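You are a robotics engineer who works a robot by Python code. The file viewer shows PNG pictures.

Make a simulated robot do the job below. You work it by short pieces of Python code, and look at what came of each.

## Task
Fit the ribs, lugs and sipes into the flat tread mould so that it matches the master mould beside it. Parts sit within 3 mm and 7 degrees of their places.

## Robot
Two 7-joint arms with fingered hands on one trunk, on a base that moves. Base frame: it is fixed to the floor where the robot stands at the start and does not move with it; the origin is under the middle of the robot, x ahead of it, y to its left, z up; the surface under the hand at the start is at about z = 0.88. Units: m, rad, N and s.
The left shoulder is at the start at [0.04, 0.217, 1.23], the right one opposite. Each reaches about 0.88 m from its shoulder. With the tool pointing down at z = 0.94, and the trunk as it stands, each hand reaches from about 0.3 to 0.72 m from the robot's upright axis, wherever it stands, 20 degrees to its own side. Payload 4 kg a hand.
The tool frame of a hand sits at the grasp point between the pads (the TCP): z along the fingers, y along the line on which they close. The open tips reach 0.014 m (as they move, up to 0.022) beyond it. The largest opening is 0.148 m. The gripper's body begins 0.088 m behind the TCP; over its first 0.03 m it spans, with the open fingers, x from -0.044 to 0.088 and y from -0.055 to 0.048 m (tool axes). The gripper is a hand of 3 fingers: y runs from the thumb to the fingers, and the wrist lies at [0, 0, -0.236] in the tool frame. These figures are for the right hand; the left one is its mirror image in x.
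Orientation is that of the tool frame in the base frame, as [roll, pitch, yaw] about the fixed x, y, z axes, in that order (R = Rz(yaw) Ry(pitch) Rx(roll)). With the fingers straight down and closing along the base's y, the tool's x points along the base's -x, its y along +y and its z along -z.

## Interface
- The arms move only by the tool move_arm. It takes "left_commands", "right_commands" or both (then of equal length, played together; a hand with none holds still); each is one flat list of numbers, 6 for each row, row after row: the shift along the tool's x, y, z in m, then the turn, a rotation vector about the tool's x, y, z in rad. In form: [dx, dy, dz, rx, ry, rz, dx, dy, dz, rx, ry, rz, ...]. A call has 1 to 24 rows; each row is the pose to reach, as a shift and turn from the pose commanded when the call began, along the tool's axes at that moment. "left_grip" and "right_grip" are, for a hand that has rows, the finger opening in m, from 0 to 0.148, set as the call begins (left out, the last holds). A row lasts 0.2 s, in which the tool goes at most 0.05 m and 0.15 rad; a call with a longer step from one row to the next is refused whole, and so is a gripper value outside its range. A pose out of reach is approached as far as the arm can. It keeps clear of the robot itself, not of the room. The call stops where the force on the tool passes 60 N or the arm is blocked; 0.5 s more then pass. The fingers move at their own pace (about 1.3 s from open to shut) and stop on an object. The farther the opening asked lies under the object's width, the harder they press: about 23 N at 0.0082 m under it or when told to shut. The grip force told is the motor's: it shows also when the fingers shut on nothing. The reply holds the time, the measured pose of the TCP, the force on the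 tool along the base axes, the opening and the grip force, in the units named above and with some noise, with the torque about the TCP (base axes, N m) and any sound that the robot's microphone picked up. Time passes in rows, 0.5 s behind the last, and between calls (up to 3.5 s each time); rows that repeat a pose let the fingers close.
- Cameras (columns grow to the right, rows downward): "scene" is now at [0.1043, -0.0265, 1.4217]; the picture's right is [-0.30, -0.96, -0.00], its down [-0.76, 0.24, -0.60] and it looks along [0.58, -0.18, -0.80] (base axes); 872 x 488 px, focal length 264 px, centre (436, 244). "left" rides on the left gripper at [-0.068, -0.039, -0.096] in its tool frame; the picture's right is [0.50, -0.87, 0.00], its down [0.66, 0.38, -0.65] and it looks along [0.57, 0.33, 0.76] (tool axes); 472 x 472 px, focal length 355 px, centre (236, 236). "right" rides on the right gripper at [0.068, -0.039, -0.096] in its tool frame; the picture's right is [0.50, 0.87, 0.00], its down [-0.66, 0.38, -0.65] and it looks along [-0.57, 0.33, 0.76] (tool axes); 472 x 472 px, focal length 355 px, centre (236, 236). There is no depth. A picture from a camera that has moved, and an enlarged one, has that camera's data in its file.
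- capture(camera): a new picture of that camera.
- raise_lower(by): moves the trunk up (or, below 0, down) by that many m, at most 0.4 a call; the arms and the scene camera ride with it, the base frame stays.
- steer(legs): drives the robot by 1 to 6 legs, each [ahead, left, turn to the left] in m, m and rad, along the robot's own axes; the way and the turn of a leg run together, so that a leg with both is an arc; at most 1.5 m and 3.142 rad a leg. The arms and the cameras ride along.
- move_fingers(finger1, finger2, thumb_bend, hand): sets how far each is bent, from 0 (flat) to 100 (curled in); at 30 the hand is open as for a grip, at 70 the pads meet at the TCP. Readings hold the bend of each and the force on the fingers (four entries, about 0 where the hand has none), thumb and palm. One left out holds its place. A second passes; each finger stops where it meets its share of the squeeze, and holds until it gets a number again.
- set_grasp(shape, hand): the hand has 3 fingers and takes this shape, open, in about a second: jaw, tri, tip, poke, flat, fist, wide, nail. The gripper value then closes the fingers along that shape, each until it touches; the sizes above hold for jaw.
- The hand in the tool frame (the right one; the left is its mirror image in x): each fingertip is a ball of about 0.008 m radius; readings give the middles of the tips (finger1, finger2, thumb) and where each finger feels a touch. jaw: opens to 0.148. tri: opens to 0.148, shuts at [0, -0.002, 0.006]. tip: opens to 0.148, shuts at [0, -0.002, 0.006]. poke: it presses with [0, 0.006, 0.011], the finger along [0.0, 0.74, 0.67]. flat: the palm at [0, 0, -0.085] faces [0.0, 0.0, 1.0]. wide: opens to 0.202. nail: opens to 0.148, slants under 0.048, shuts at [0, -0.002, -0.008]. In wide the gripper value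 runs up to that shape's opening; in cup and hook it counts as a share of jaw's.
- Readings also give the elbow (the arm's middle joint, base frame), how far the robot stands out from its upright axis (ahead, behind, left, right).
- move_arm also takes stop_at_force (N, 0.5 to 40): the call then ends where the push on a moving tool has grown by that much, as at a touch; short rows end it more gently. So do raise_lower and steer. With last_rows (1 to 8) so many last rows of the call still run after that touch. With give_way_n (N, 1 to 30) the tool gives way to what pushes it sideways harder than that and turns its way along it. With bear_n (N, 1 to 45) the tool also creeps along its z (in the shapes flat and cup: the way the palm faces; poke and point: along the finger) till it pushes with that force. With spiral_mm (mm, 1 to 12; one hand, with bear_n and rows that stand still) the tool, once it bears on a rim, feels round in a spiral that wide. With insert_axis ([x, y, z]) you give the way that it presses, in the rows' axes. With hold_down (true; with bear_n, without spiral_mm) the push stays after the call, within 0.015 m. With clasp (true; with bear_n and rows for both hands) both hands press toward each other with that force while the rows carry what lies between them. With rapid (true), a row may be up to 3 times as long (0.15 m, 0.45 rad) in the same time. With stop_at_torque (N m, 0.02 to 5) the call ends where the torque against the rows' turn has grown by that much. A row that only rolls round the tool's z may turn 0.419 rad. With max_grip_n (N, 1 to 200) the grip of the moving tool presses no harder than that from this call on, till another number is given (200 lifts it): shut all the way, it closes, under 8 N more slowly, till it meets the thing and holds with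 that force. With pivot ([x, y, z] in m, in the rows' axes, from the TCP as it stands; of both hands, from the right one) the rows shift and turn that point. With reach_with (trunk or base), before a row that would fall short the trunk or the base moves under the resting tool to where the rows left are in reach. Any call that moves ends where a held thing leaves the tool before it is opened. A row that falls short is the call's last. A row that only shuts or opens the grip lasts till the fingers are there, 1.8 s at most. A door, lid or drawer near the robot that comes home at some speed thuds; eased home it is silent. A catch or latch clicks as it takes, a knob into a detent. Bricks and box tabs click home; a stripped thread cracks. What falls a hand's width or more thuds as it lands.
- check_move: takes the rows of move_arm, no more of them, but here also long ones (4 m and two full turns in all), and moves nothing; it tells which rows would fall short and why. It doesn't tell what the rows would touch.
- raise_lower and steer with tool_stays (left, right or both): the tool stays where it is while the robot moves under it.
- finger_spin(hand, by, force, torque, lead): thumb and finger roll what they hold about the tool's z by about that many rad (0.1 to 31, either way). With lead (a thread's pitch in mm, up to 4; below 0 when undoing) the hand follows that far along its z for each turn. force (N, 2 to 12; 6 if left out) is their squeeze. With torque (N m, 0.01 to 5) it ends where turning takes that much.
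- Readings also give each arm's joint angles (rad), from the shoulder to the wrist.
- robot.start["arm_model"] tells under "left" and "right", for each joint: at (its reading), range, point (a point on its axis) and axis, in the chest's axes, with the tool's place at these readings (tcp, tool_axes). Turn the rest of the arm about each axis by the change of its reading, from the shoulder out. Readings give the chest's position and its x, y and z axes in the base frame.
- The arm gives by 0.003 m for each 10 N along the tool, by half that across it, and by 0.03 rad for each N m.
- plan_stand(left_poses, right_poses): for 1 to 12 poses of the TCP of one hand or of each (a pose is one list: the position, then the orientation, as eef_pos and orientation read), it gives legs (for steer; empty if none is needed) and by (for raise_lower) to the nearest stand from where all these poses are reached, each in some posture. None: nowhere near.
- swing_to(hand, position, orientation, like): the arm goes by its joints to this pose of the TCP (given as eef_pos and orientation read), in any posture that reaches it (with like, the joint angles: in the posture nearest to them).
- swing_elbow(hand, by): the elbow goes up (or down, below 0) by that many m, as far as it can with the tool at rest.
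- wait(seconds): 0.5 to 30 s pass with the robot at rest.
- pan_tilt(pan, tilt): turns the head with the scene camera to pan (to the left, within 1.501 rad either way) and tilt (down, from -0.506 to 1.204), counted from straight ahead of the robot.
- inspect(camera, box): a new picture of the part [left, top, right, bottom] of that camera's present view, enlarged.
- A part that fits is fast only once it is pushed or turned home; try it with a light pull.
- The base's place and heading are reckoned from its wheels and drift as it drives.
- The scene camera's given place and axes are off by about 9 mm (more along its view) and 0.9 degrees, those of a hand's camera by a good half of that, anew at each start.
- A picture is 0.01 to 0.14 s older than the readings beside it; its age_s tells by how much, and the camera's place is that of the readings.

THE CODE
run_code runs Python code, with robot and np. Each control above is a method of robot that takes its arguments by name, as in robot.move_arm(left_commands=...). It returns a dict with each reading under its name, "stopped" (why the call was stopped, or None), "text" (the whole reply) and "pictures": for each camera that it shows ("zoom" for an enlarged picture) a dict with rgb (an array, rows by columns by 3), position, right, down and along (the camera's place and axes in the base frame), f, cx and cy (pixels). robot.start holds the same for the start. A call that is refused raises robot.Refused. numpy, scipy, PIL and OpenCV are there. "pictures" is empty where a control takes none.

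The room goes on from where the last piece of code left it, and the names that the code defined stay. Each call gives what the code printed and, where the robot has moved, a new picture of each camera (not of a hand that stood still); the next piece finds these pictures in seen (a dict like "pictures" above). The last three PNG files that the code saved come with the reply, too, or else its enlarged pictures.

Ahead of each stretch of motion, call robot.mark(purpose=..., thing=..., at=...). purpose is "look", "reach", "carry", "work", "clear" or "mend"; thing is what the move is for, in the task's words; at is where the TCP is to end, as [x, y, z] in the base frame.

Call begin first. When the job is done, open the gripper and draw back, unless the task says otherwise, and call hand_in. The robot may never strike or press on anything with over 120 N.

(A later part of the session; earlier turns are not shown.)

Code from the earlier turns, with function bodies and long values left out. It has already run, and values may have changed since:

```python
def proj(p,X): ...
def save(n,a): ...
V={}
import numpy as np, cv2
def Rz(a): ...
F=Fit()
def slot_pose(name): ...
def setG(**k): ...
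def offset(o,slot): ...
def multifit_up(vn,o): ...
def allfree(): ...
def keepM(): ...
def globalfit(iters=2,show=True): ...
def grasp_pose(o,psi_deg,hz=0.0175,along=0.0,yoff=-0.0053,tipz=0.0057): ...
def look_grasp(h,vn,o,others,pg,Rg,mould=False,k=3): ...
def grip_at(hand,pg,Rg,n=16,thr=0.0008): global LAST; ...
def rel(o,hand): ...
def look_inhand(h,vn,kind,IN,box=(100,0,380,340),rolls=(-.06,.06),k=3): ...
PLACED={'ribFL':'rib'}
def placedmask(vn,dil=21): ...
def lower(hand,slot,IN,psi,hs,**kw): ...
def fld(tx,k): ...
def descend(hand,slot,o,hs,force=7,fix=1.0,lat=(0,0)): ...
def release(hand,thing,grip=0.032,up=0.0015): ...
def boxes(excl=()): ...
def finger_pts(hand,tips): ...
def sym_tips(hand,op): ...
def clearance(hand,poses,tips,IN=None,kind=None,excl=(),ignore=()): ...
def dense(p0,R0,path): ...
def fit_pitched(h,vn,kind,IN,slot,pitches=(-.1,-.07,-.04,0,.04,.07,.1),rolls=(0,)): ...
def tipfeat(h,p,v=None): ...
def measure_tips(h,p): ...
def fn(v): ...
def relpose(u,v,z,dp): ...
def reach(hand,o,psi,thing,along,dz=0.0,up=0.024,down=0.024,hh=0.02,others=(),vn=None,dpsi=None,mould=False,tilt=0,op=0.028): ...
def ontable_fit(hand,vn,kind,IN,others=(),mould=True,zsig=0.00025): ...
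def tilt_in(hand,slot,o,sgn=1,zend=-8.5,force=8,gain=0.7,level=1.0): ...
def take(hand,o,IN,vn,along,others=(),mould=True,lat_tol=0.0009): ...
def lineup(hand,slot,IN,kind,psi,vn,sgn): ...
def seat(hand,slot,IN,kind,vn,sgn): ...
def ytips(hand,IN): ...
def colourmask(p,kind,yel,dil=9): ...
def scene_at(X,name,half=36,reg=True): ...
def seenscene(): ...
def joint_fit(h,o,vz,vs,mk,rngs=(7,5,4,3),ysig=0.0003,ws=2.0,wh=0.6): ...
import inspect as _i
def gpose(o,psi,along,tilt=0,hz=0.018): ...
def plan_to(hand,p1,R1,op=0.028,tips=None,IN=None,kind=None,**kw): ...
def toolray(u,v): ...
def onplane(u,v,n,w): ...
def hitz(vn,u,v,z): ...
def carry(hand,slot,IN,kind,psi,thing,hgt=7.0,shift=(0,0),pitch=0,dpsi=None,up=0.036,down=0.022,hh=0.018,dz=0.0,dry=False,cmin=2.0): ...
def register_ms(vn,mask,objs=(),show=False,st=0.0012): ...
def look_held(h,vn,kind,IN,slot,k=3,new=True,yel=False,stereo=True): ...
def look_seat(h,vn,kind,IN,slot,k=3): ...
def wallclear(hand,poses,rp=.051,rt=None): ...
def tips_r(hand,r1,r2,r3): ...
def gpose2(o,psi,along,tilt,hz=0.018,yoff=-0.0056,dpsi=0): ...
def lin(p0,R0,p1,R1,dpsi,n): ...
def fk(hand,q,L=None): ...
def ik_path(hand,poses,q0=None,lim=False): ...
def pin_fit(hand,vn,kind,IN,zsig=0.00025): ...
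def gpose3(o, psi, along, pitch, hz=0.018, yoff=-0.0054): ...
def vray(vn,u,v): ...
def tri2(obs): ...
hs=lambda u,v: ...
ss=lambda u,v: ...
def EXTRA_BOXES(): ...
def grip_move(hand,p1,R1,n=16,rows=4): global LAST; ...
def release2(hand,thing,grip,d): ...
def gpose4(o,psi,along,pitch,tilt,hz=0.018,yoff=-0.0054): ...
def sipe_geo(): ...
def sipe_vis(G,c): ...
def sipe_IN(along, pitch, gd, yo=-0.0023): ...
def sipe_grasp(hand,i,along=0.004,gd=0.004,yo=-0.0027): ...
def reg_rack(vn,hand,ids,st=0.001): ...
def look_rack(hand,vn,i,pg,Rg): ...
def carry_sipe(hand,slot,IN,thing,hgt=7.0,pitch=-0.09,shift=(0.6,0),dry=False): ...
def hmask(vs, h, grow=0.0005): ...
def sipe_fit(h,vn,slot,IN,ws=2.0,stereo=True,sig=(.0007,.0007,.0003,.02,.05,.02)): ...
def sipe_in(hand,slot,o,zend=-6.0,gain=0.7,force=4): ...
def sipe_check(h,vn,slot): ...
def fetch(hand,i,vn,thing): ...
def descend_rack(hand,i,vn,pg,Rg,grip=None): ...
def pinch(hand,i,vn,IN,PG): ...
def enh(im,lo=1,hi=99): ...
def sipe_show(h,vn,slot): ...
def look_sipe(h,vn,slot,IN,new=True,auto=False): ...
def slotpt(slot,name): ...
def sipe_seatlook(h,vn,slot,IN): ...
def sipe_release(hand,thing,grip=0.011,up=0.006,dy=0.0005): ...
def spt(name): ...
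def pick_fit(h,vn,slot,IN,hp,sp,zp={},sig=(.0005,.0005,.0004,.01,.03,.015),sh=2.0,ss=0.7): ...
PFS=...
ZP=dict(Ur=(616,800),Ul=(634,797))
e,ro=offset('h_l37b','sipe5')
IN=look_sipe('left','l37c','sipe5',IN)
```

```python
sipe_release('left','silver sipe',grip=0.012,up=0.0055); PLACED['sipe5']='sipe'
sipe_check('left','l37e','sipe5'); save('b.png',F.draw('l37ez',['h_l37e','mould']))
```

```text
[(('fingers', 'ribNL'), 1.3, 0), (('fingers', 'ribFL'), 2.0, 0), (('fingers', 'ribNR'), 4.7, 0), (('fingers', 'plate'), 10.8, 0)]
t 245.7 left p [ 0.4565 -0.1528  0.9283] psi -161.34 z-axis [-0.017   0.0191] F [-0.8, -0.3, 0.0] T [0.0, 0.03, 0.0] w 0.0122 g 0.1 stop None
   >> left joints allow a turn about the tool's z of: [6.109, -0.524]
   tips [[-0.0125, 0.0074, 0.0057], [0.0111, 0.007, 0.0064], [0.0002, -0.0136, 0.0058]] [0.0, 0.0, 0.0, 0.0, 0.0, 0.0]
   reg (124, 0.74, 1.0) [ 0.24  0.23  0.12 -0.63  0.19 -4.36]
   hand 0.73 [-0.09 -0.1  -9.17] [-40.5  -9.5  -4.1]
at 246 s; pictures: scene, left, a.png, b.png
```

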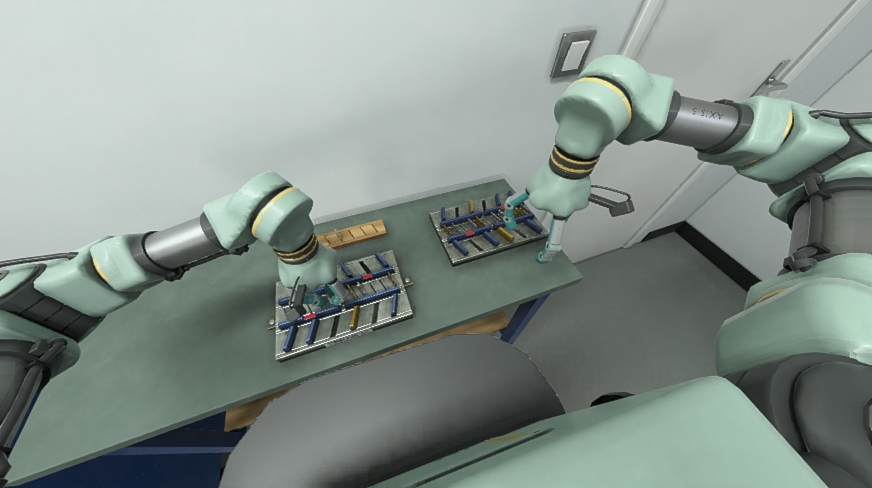

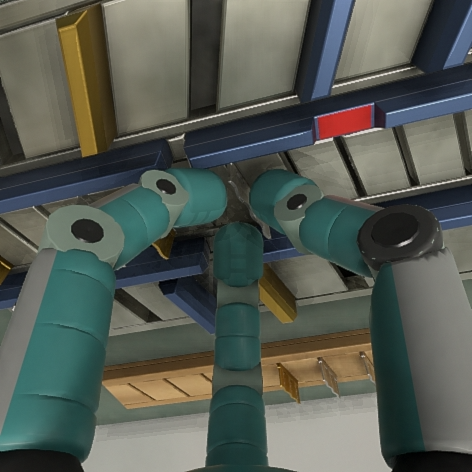

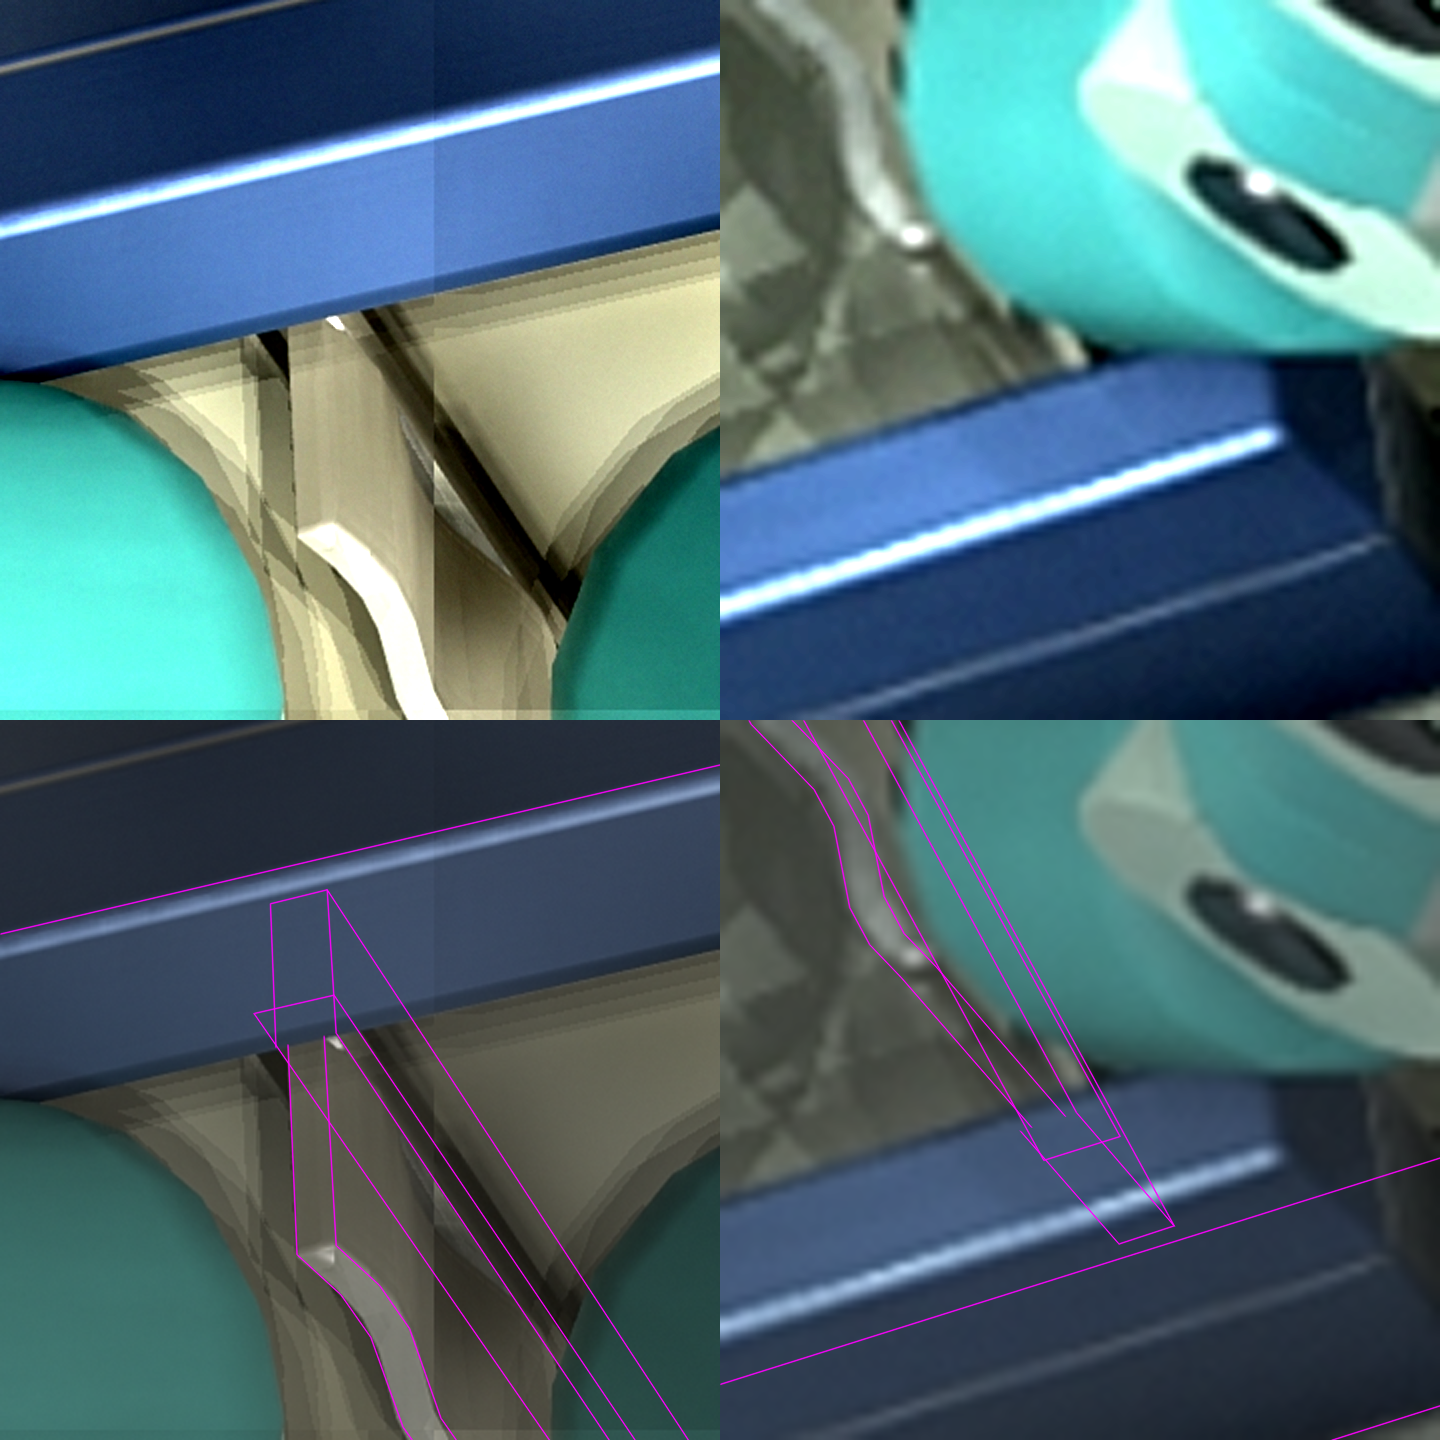

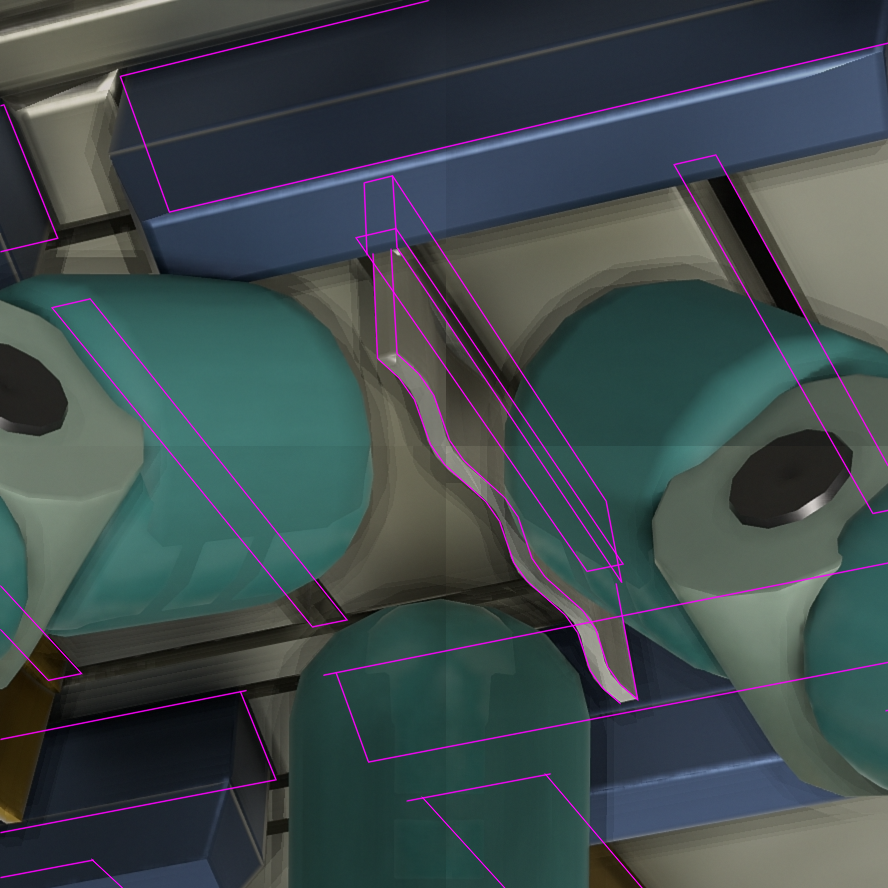

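```python
import inspect as _i
IN,PG=fetch('left',2,'l38','silver sipe')
```

```text
rows 9 clear [(('fingers', 'ribNL'), 1.6, 0), (('fingers', 'ribFL'), 3.3, 0), (('fingers', 'sipe5'), 4.2, 0), (('fingers', 'ribNR'), 5.9, 0)] wall (30.3, 'f2', 31, 36)
   z [np.float64(0.944), np.float64(0.95), np.float64(0.951), np.float64(0.95), np.float64(0.949), np.float64(0.946), np.float64(0.943), np.float64(0.937), np.float64(0.928)]
   every row is in reach
t 247.9 left p [ 0.6309 -0.0897  0.9272] psi -160.18 z-axis [0.0023 0.0025] F [-0.4, 0.0, 0.3] T [0.01, 0.08, 0.0] w 0.0207 g 0.0 stop None
   >> left joints allow a turn about the tool's z of: [5.236, -1.047]
   err mm [ 0.61  1.07 -0.7 ] mrad [ 2.5 -2.3  9. ] rows 9
reg 135 0.52 [-0.35  0.41  0.03  0.02  0.66 -0.17]
   in tool: bottom centre mm [ 2.59 -1.28 41.57] turn mrad (x,y,z) [-1.2 -2.   8. ]
   off target mm [  0.84  -1.04 -15.76] mrad [ 1.2  2.  -8. ]
t 249.0 left p [ 0.6292 -0.0917  0.9131] psi -160.69 z-axis [0.0017 0.0012] F [-0.1, 0.8, 1.1] T [-0.02, 0.03, 0.02] w 0.0207 g 0.1 stop None
   >> left joints allow a turn about the tool's z of: [5.236, -1.047]
   err mm [-1.09 -0.93  1.2 ] mrad [ 1.2 -1.7  0. ] rows 3
reg 166 0.54 [ 0.94  0.83 -0.52  0.68  0.9   0.14]
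   in tool: bottom centre mm [ 3.29 -1.78 26.23] turn mrad (x,y,z) [-1.7 -1.1 -0.5]
   off target mm [ 0.18 -0.58 -0.42] mrad [1.7 1.1 0.5]
at 249 s; pictures: scene, left, a.png
```

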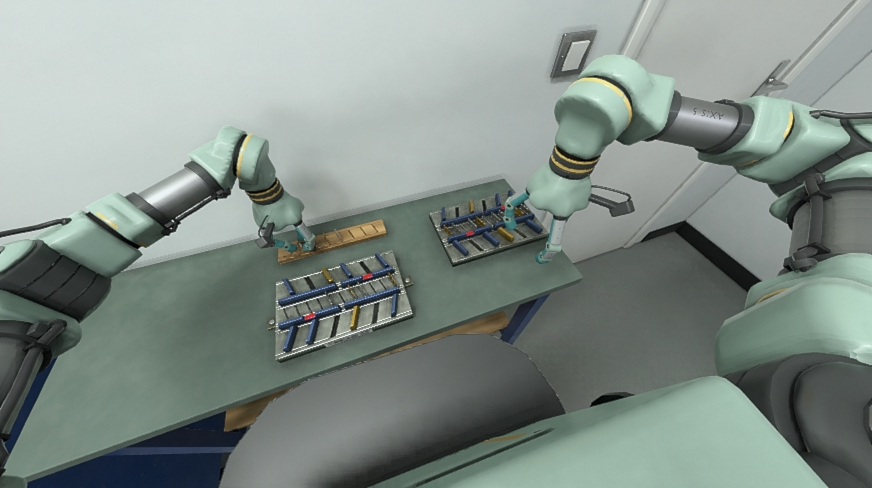

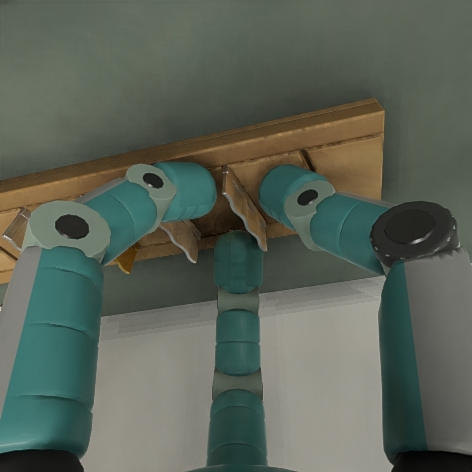

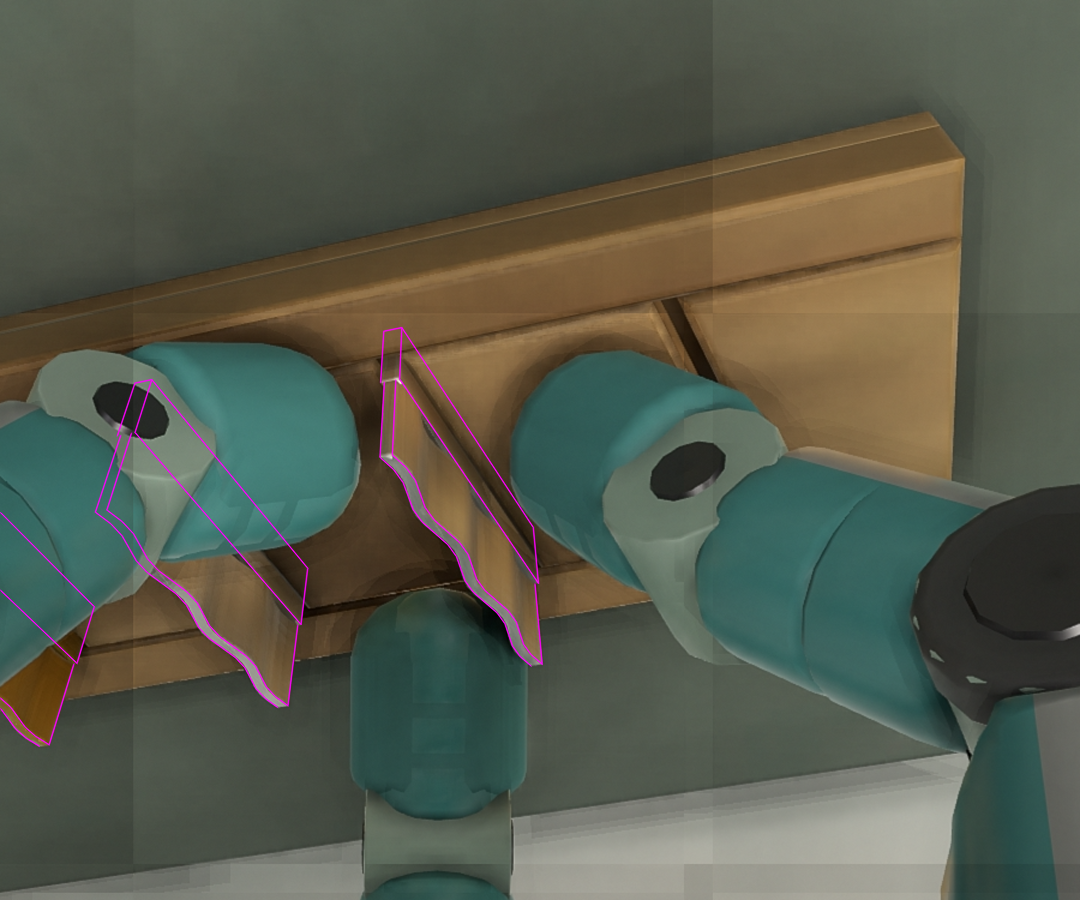

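```python
IN=pinch('left',2,'l39',IN,PG)
```

```text
t 250.5 left p [ 0.6291 -0.0915  0.9129] psi -160.69 z-axis [0.0017 0.0012] F [-1.0, 0.2, 0.4] T [0.01, 0.02, 0.01] w 0.0043 g 13.5 stop None
   tips [[-0.0062, 0.0053, 0.0037], [0.0042, 0.0051, 0.0033], [0.0, -0.0077, 0.005]] [11.5, 11.6, 0.0, 0.0, 13.2, 0.0] [[-0.004, 0.0017, 0.0029], [0.0032, 0.0012, 0.0043], [-0.0001, -0.0025, 0.005]]
   shift [0. 0. 0.] [-0.4, 0.11, -0.01]
   reg 89 0.52 [ 0.59  0.94 -0.45  1.28  0.08  0.64]
   fit (34, np.float64(0.43)) [  1.   -0.2  -0.   11.4 -32.9   6.9]
   in tool: bottom centre mm [ 4.39 -0.85 26.09] turn mrad (x,y,z) [-35.1  -8.8 -11.2]
at 251 s; pictures: scene, left, b.png
```

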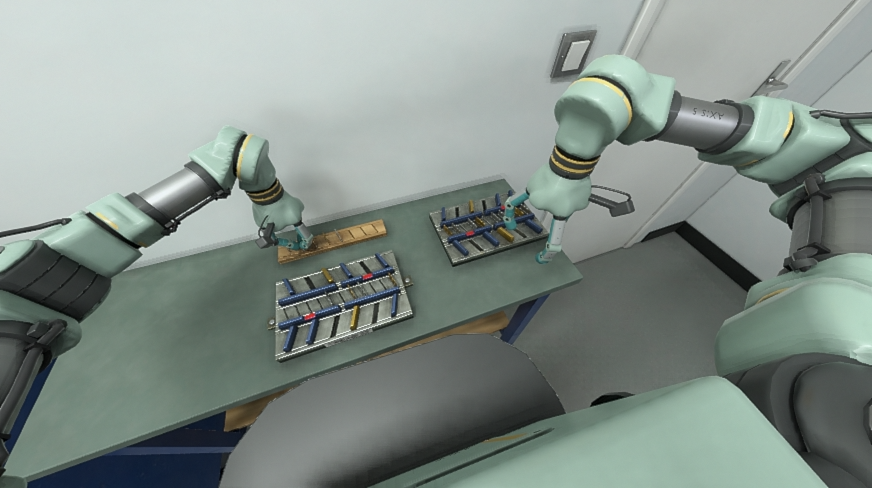

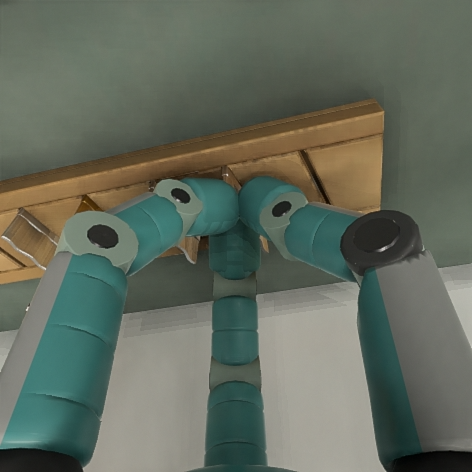

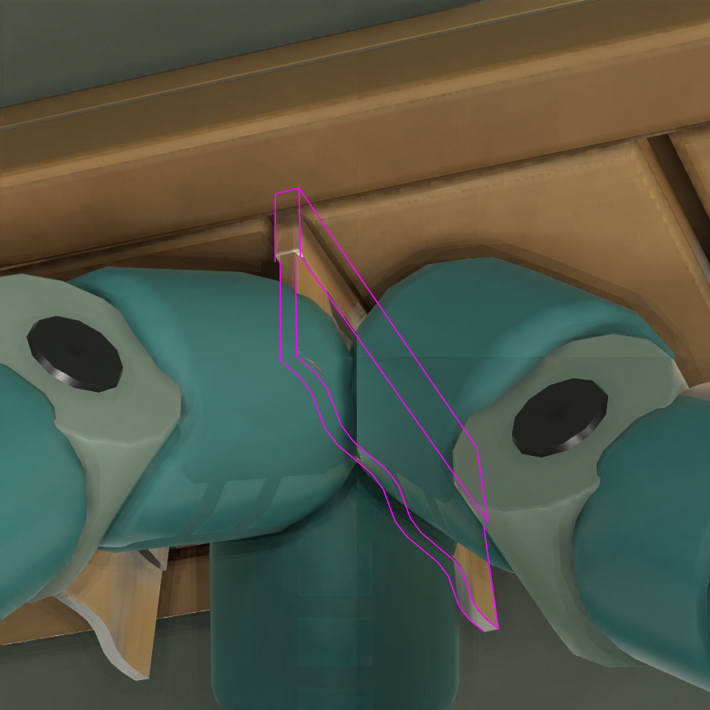

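```python
carry_sipe('left','sipe4',IN,'silver sipe')
IN=look_sipe('left','l39a','sipe4',IN)
```

```text
11 [(('part', 'ribFL'), 5.1, 33), (('part', 'plate'), 5.5, 34), (('part', 'ribNL'), 6.3, 32), (('fingers', 'sipe5'), 9.1, 34)] (33.1, 'wrist', 0, 44) [0.916, 0.924, 0.94, 0.955, 0.957, 0.958, 0.957, 0.956, 0.954, 0.946, 0.936]
t 253.3 left p [ 0.4539 -0.1317  0.9357] psi -161.07 z-axis [0.0828 0.0635] F [-0.1, -0.4, -0.2] T [-0.01, 0.03, -0.02] w 0.0051 g 13.8 stop None
   >> left joints allow a turn about the tool's z of: [6.283, -0.524]
   err mm [ 0.26 -1.95 -0.43] mrad [-2.3 -1.2 -2. ] rows 11
   tips [[-0.0066, 0.0032, 0.0045], [0.0056, 0.0039, 0.0037], [-0.0001, -0.0089, 0.0049]]
   reg (104, 1.33, 1.39) [ 0.19 -0.57 -0.92  1.42  1.19  2.84]
   true - cmd mm [ 0.87 -1.93  0.13] mrad [-0.9  1.2  1.1]
   as before [ 0.74 -2.11  7.12] [ -0.4 -88.6   1.1] scene reg (62, 0.73, 0.89)
at 253 s; pictures: scene, left, a.png
```

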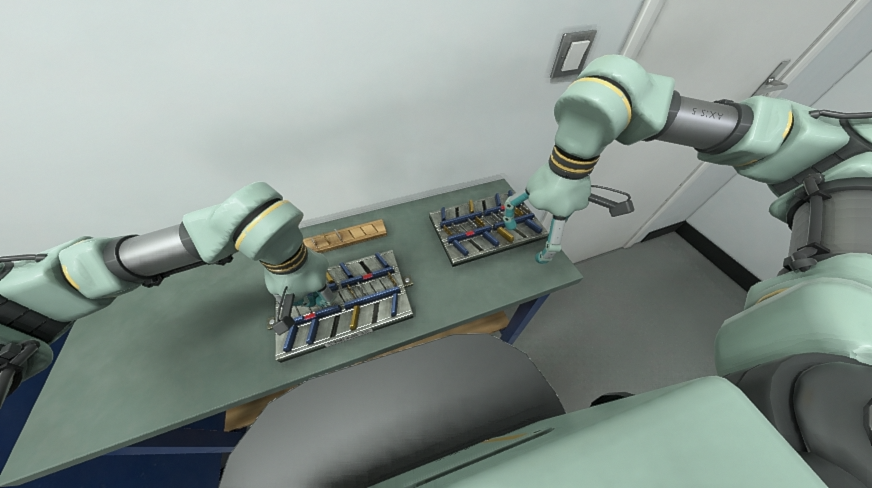

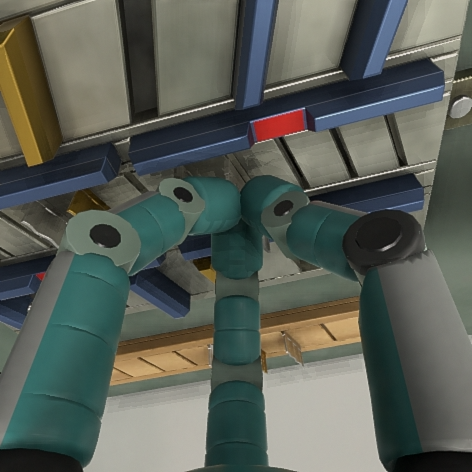

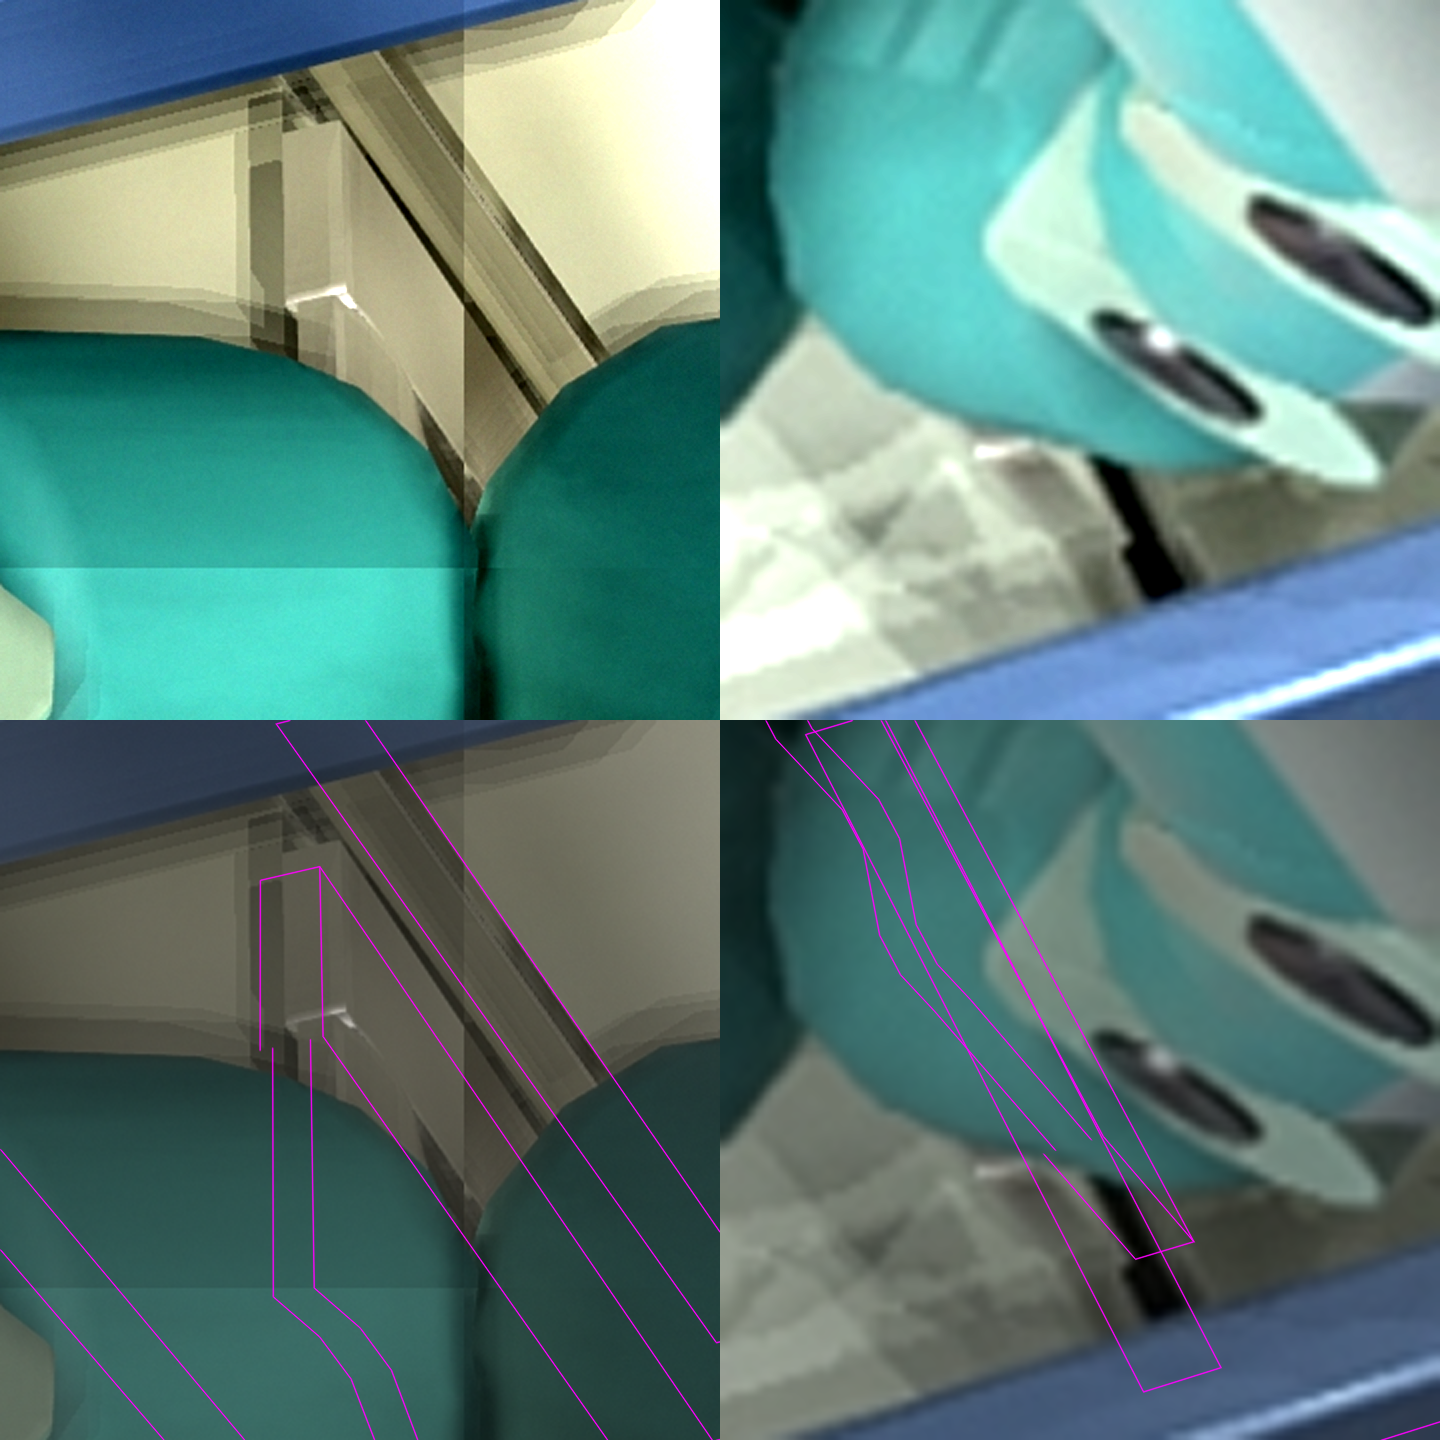

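```python
import cv2
from PIL import Image
p=V['l39as']; c,a=slot_pose('sipe4'); uv=proj(p,c+Rz(a)@np.array([-.015,0,0.005])); print(uv)
u,v=int(uv[0]),int(uv[1])
im=p['rgb'][max(v-90,0):v+90,u-120:u+150]
Image.fromarray(cv2.resize(im,None,fx=5,fy=5,interpolation=cv2.INTER_CUBIC)).save('b.png')
```

```text
[482.358  239.4961]
at 253 s; pictures: b.png
```

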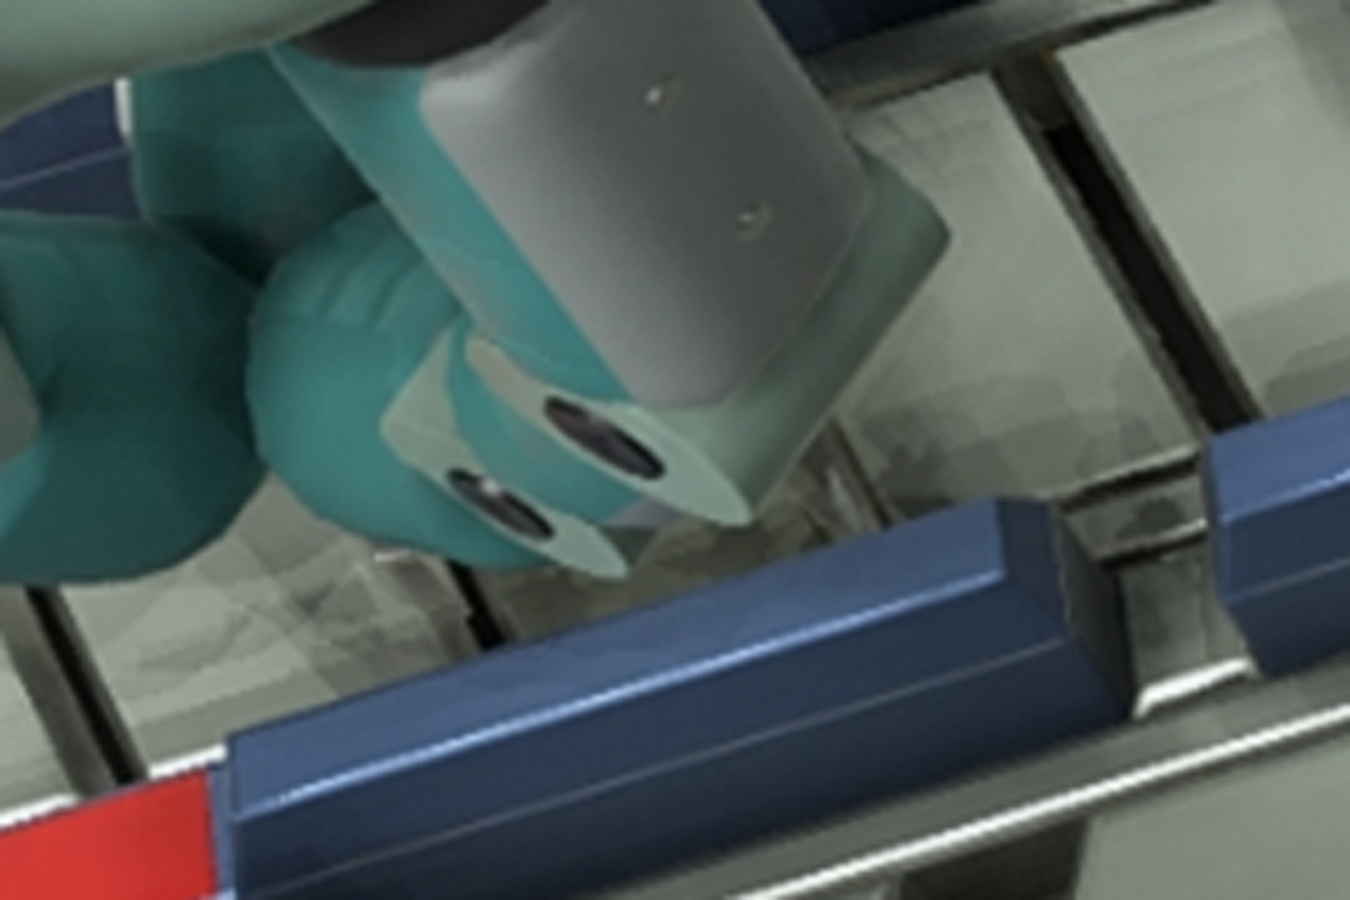

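```python
print([o for o in F.o] if hasattr(F,'o') else dir(F))
im=F.draw('l39a',['mould'],box=[150,150,1416,750],sc=1.2)
save('b.png',im)
```

```text
['C', 'G', 'M', 'X', '__class__', '__delattr__', '__dict__', '__dir__', '__doc__', '__eq__', '__firstlineno__', '__format__', '__ge__', '__getattribute__', '__getstate__', '__gt__', '__hash__', '__init__', '__init_subclass__', '__le__', '__lt__', '__module__', '__ne__', '__new__', '__reduce__', '__reduce_ex__', '__repr__', '__setattr__', '__sizeof__', '__static_attributes__', '__str__', '__subclasshook__', '__weakref__', 'add', 'add_view', 'bbox', 'calib', 'cam', 'draw', 'edges', 'idx', 'kind', 'match', 'pose', 'pr', 'res_one', 'sd', 'solve', 'stat', 'v', 'views', 'vis']
at 253 s; pictures: b.png
```

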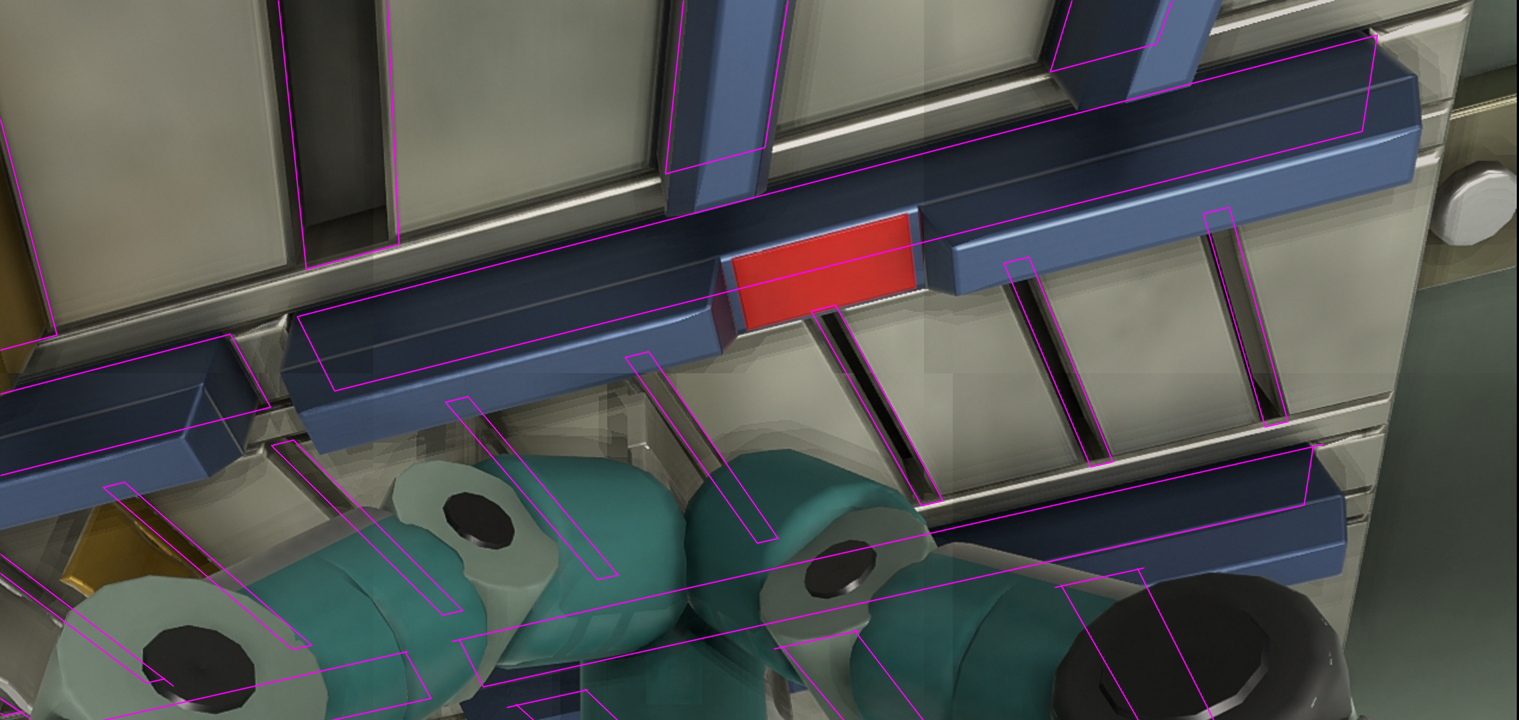

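```python
IN0=IN
IN=pick_fit('left','l39a','sipe4',IN0,dict(Br=(284,132),Bl=(342,121),Fr=(287,302),Fl=(346,288),**{'Sl~':(488,213)}),dict(Fl=(975,455),Fr=(1031,440),Br=(1124,541)),sig=(.001,.0015,.0004,.015,.05,.015))
print(offset('h_l39a','sipe4'))
```

```text
picked [1.12 0.13 8.02] [ -3.9 -90.   -1.7] res [-0.1  0.4  0.3 -0.4 -0.4  0.   0.7 -0.  -0.4 -0.2  0.1  0.4 -0.4  0.4  0.2 -0.9  0.6  0.2 -0.2 -0.1 -0.1  0.5  1.3  1.4]
   near bottom end in slot frame (slot end -16.9) [-15.22   0.15   6.55]
   in tool: bottom centre mm [ 3.84 -2.05 25.99] turn mrad (x,y,z) [-38.7  -7.3  -8.6]
(array([1.12, 0.13, 8.02]), array([ -3.9, -90. ,  -1.7]))
at 253 s; pictures: none, as the robot has not moved
```

```python
p=V['l39as']; uv=proj(p,c+Rz(a)@np.array([-.015,0,0.005])); u,v=int(uv[0]),int(uv[1])
save('b.png',F.draw('l39as',['mould','h_l39a'],box=[u-120,v-90,u+150,v+90],sc=5))
save('a.png',F.draw('l39az',['mould','h_l39a'],box=[100,100,700,600],sc=2))
```

```text
at 253 s; pictures: b.png, a.png
```

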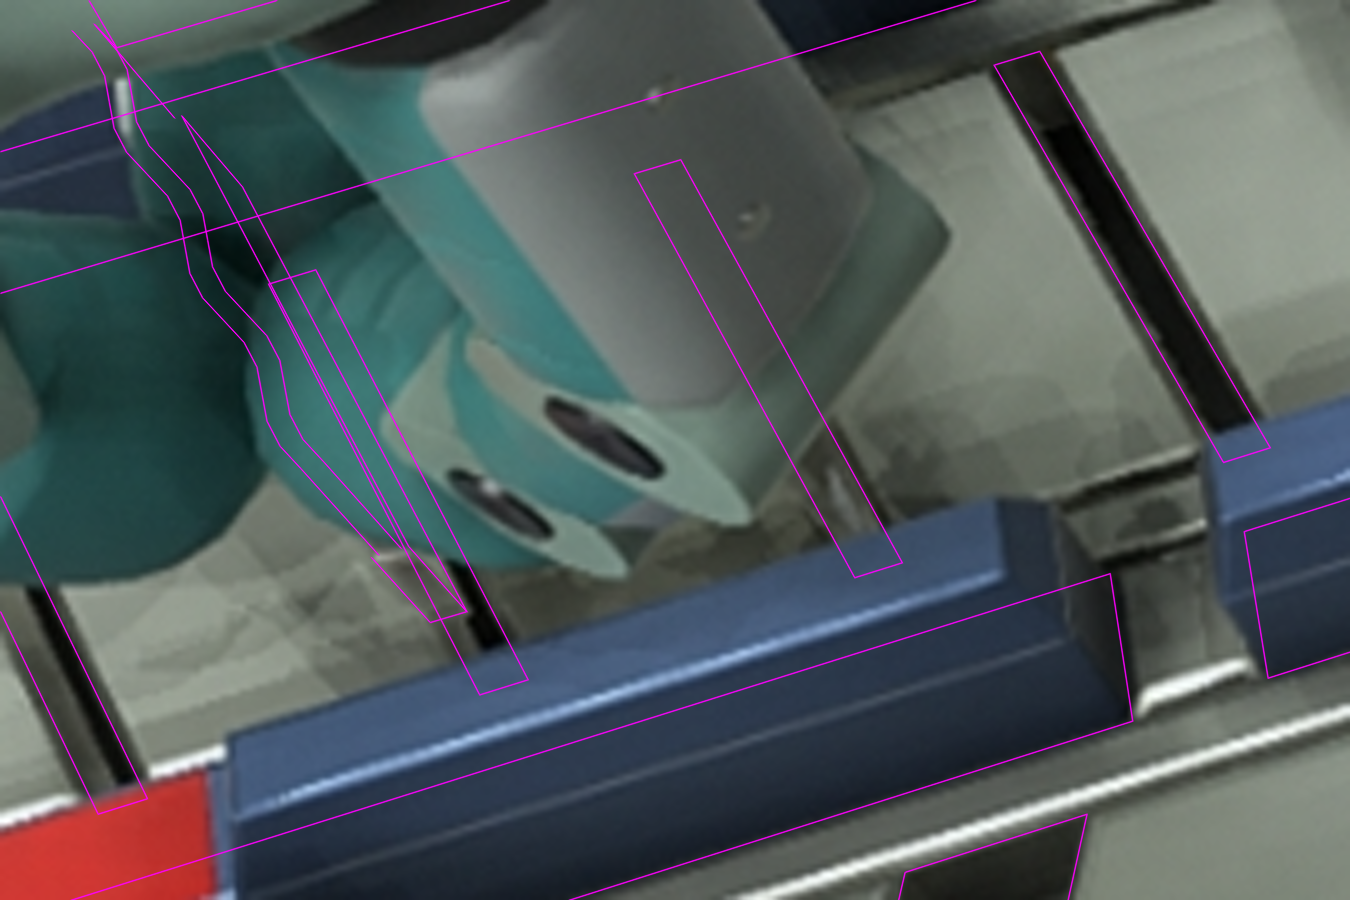

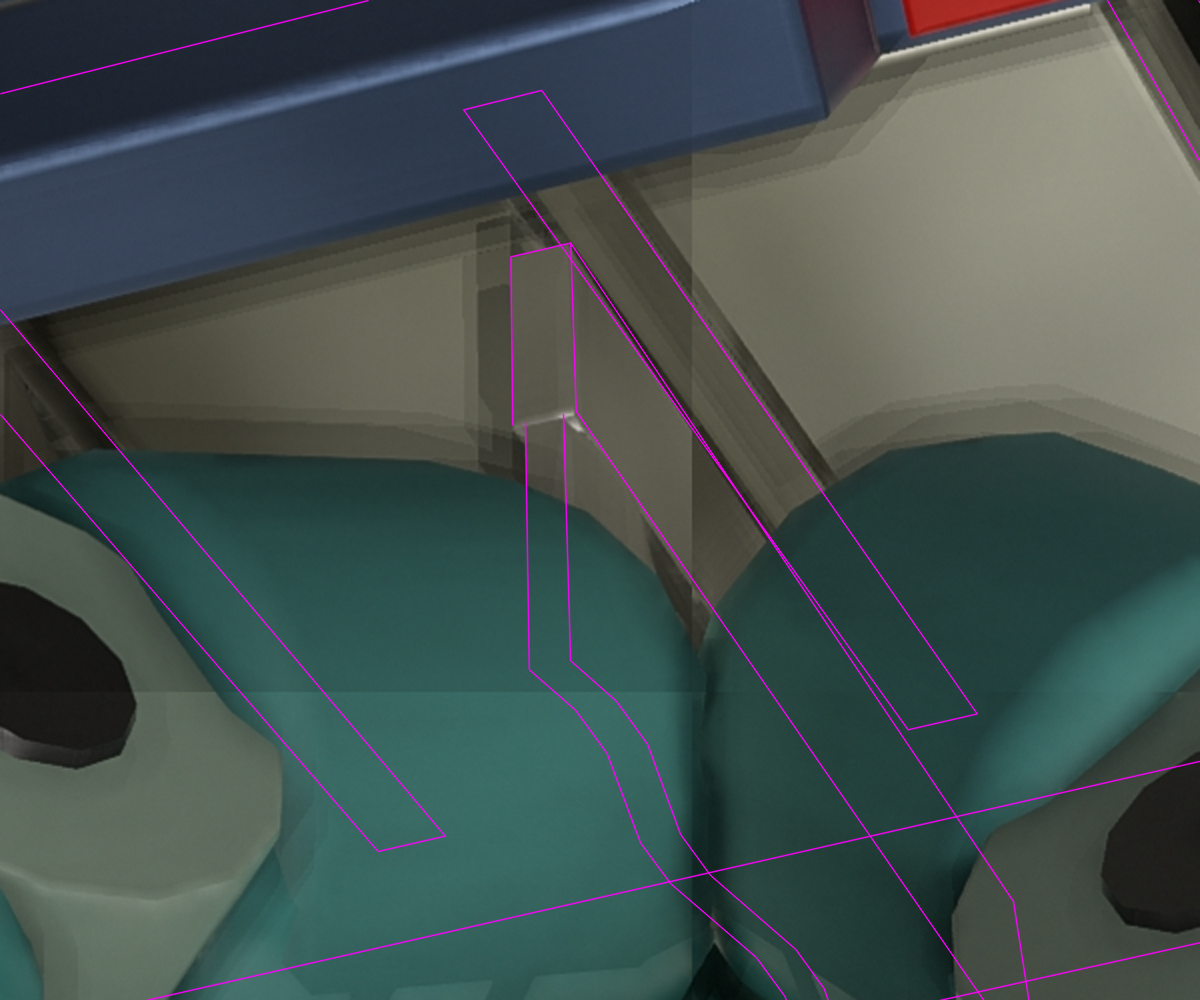

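```python
e,ro=offset('h_l39a','sipe4')
lower('left','sipe4',IN,199,[((e[2]+3.2)/2,(0.9,0.15*e[1]),-0.09),(3.2,(0.9,0.15*e[1]),-0.09)])
IN=look_sipe('left','l39b','sipe4',IN)
```

```text
t 254.2 left p [ 0.4549 -0.1306  0.9323] psi -161.13 z-axis [0.0816 0.0641] F [-0.2, -0.6, -0.3] T [-0.01, -0.03, 0.02] w 0.0047 g 13.7 stop None
   >> left joints allow a turn about the tool's z of: [6.283, -0.524]
   err mm [-0.02  0.06  0.07] mrad [-4.4 -2.4 -5.8] rows 2
   reg (92, 0.7, 1.17) [ 0.6  -0.83 -1.41 -2.69  0.94 -0.81]
   true - cmd mm [ 0.31 -0.06 -1.47] mrad [-7.2 -0.9 -5.9]
   as before [ 1.15 -0.36  1.7 ] [ -7.4 -88.4  -5.6] scene reg (59, 0.76, 0.9)
at 254 s; pictures: scene, left, a.png
```

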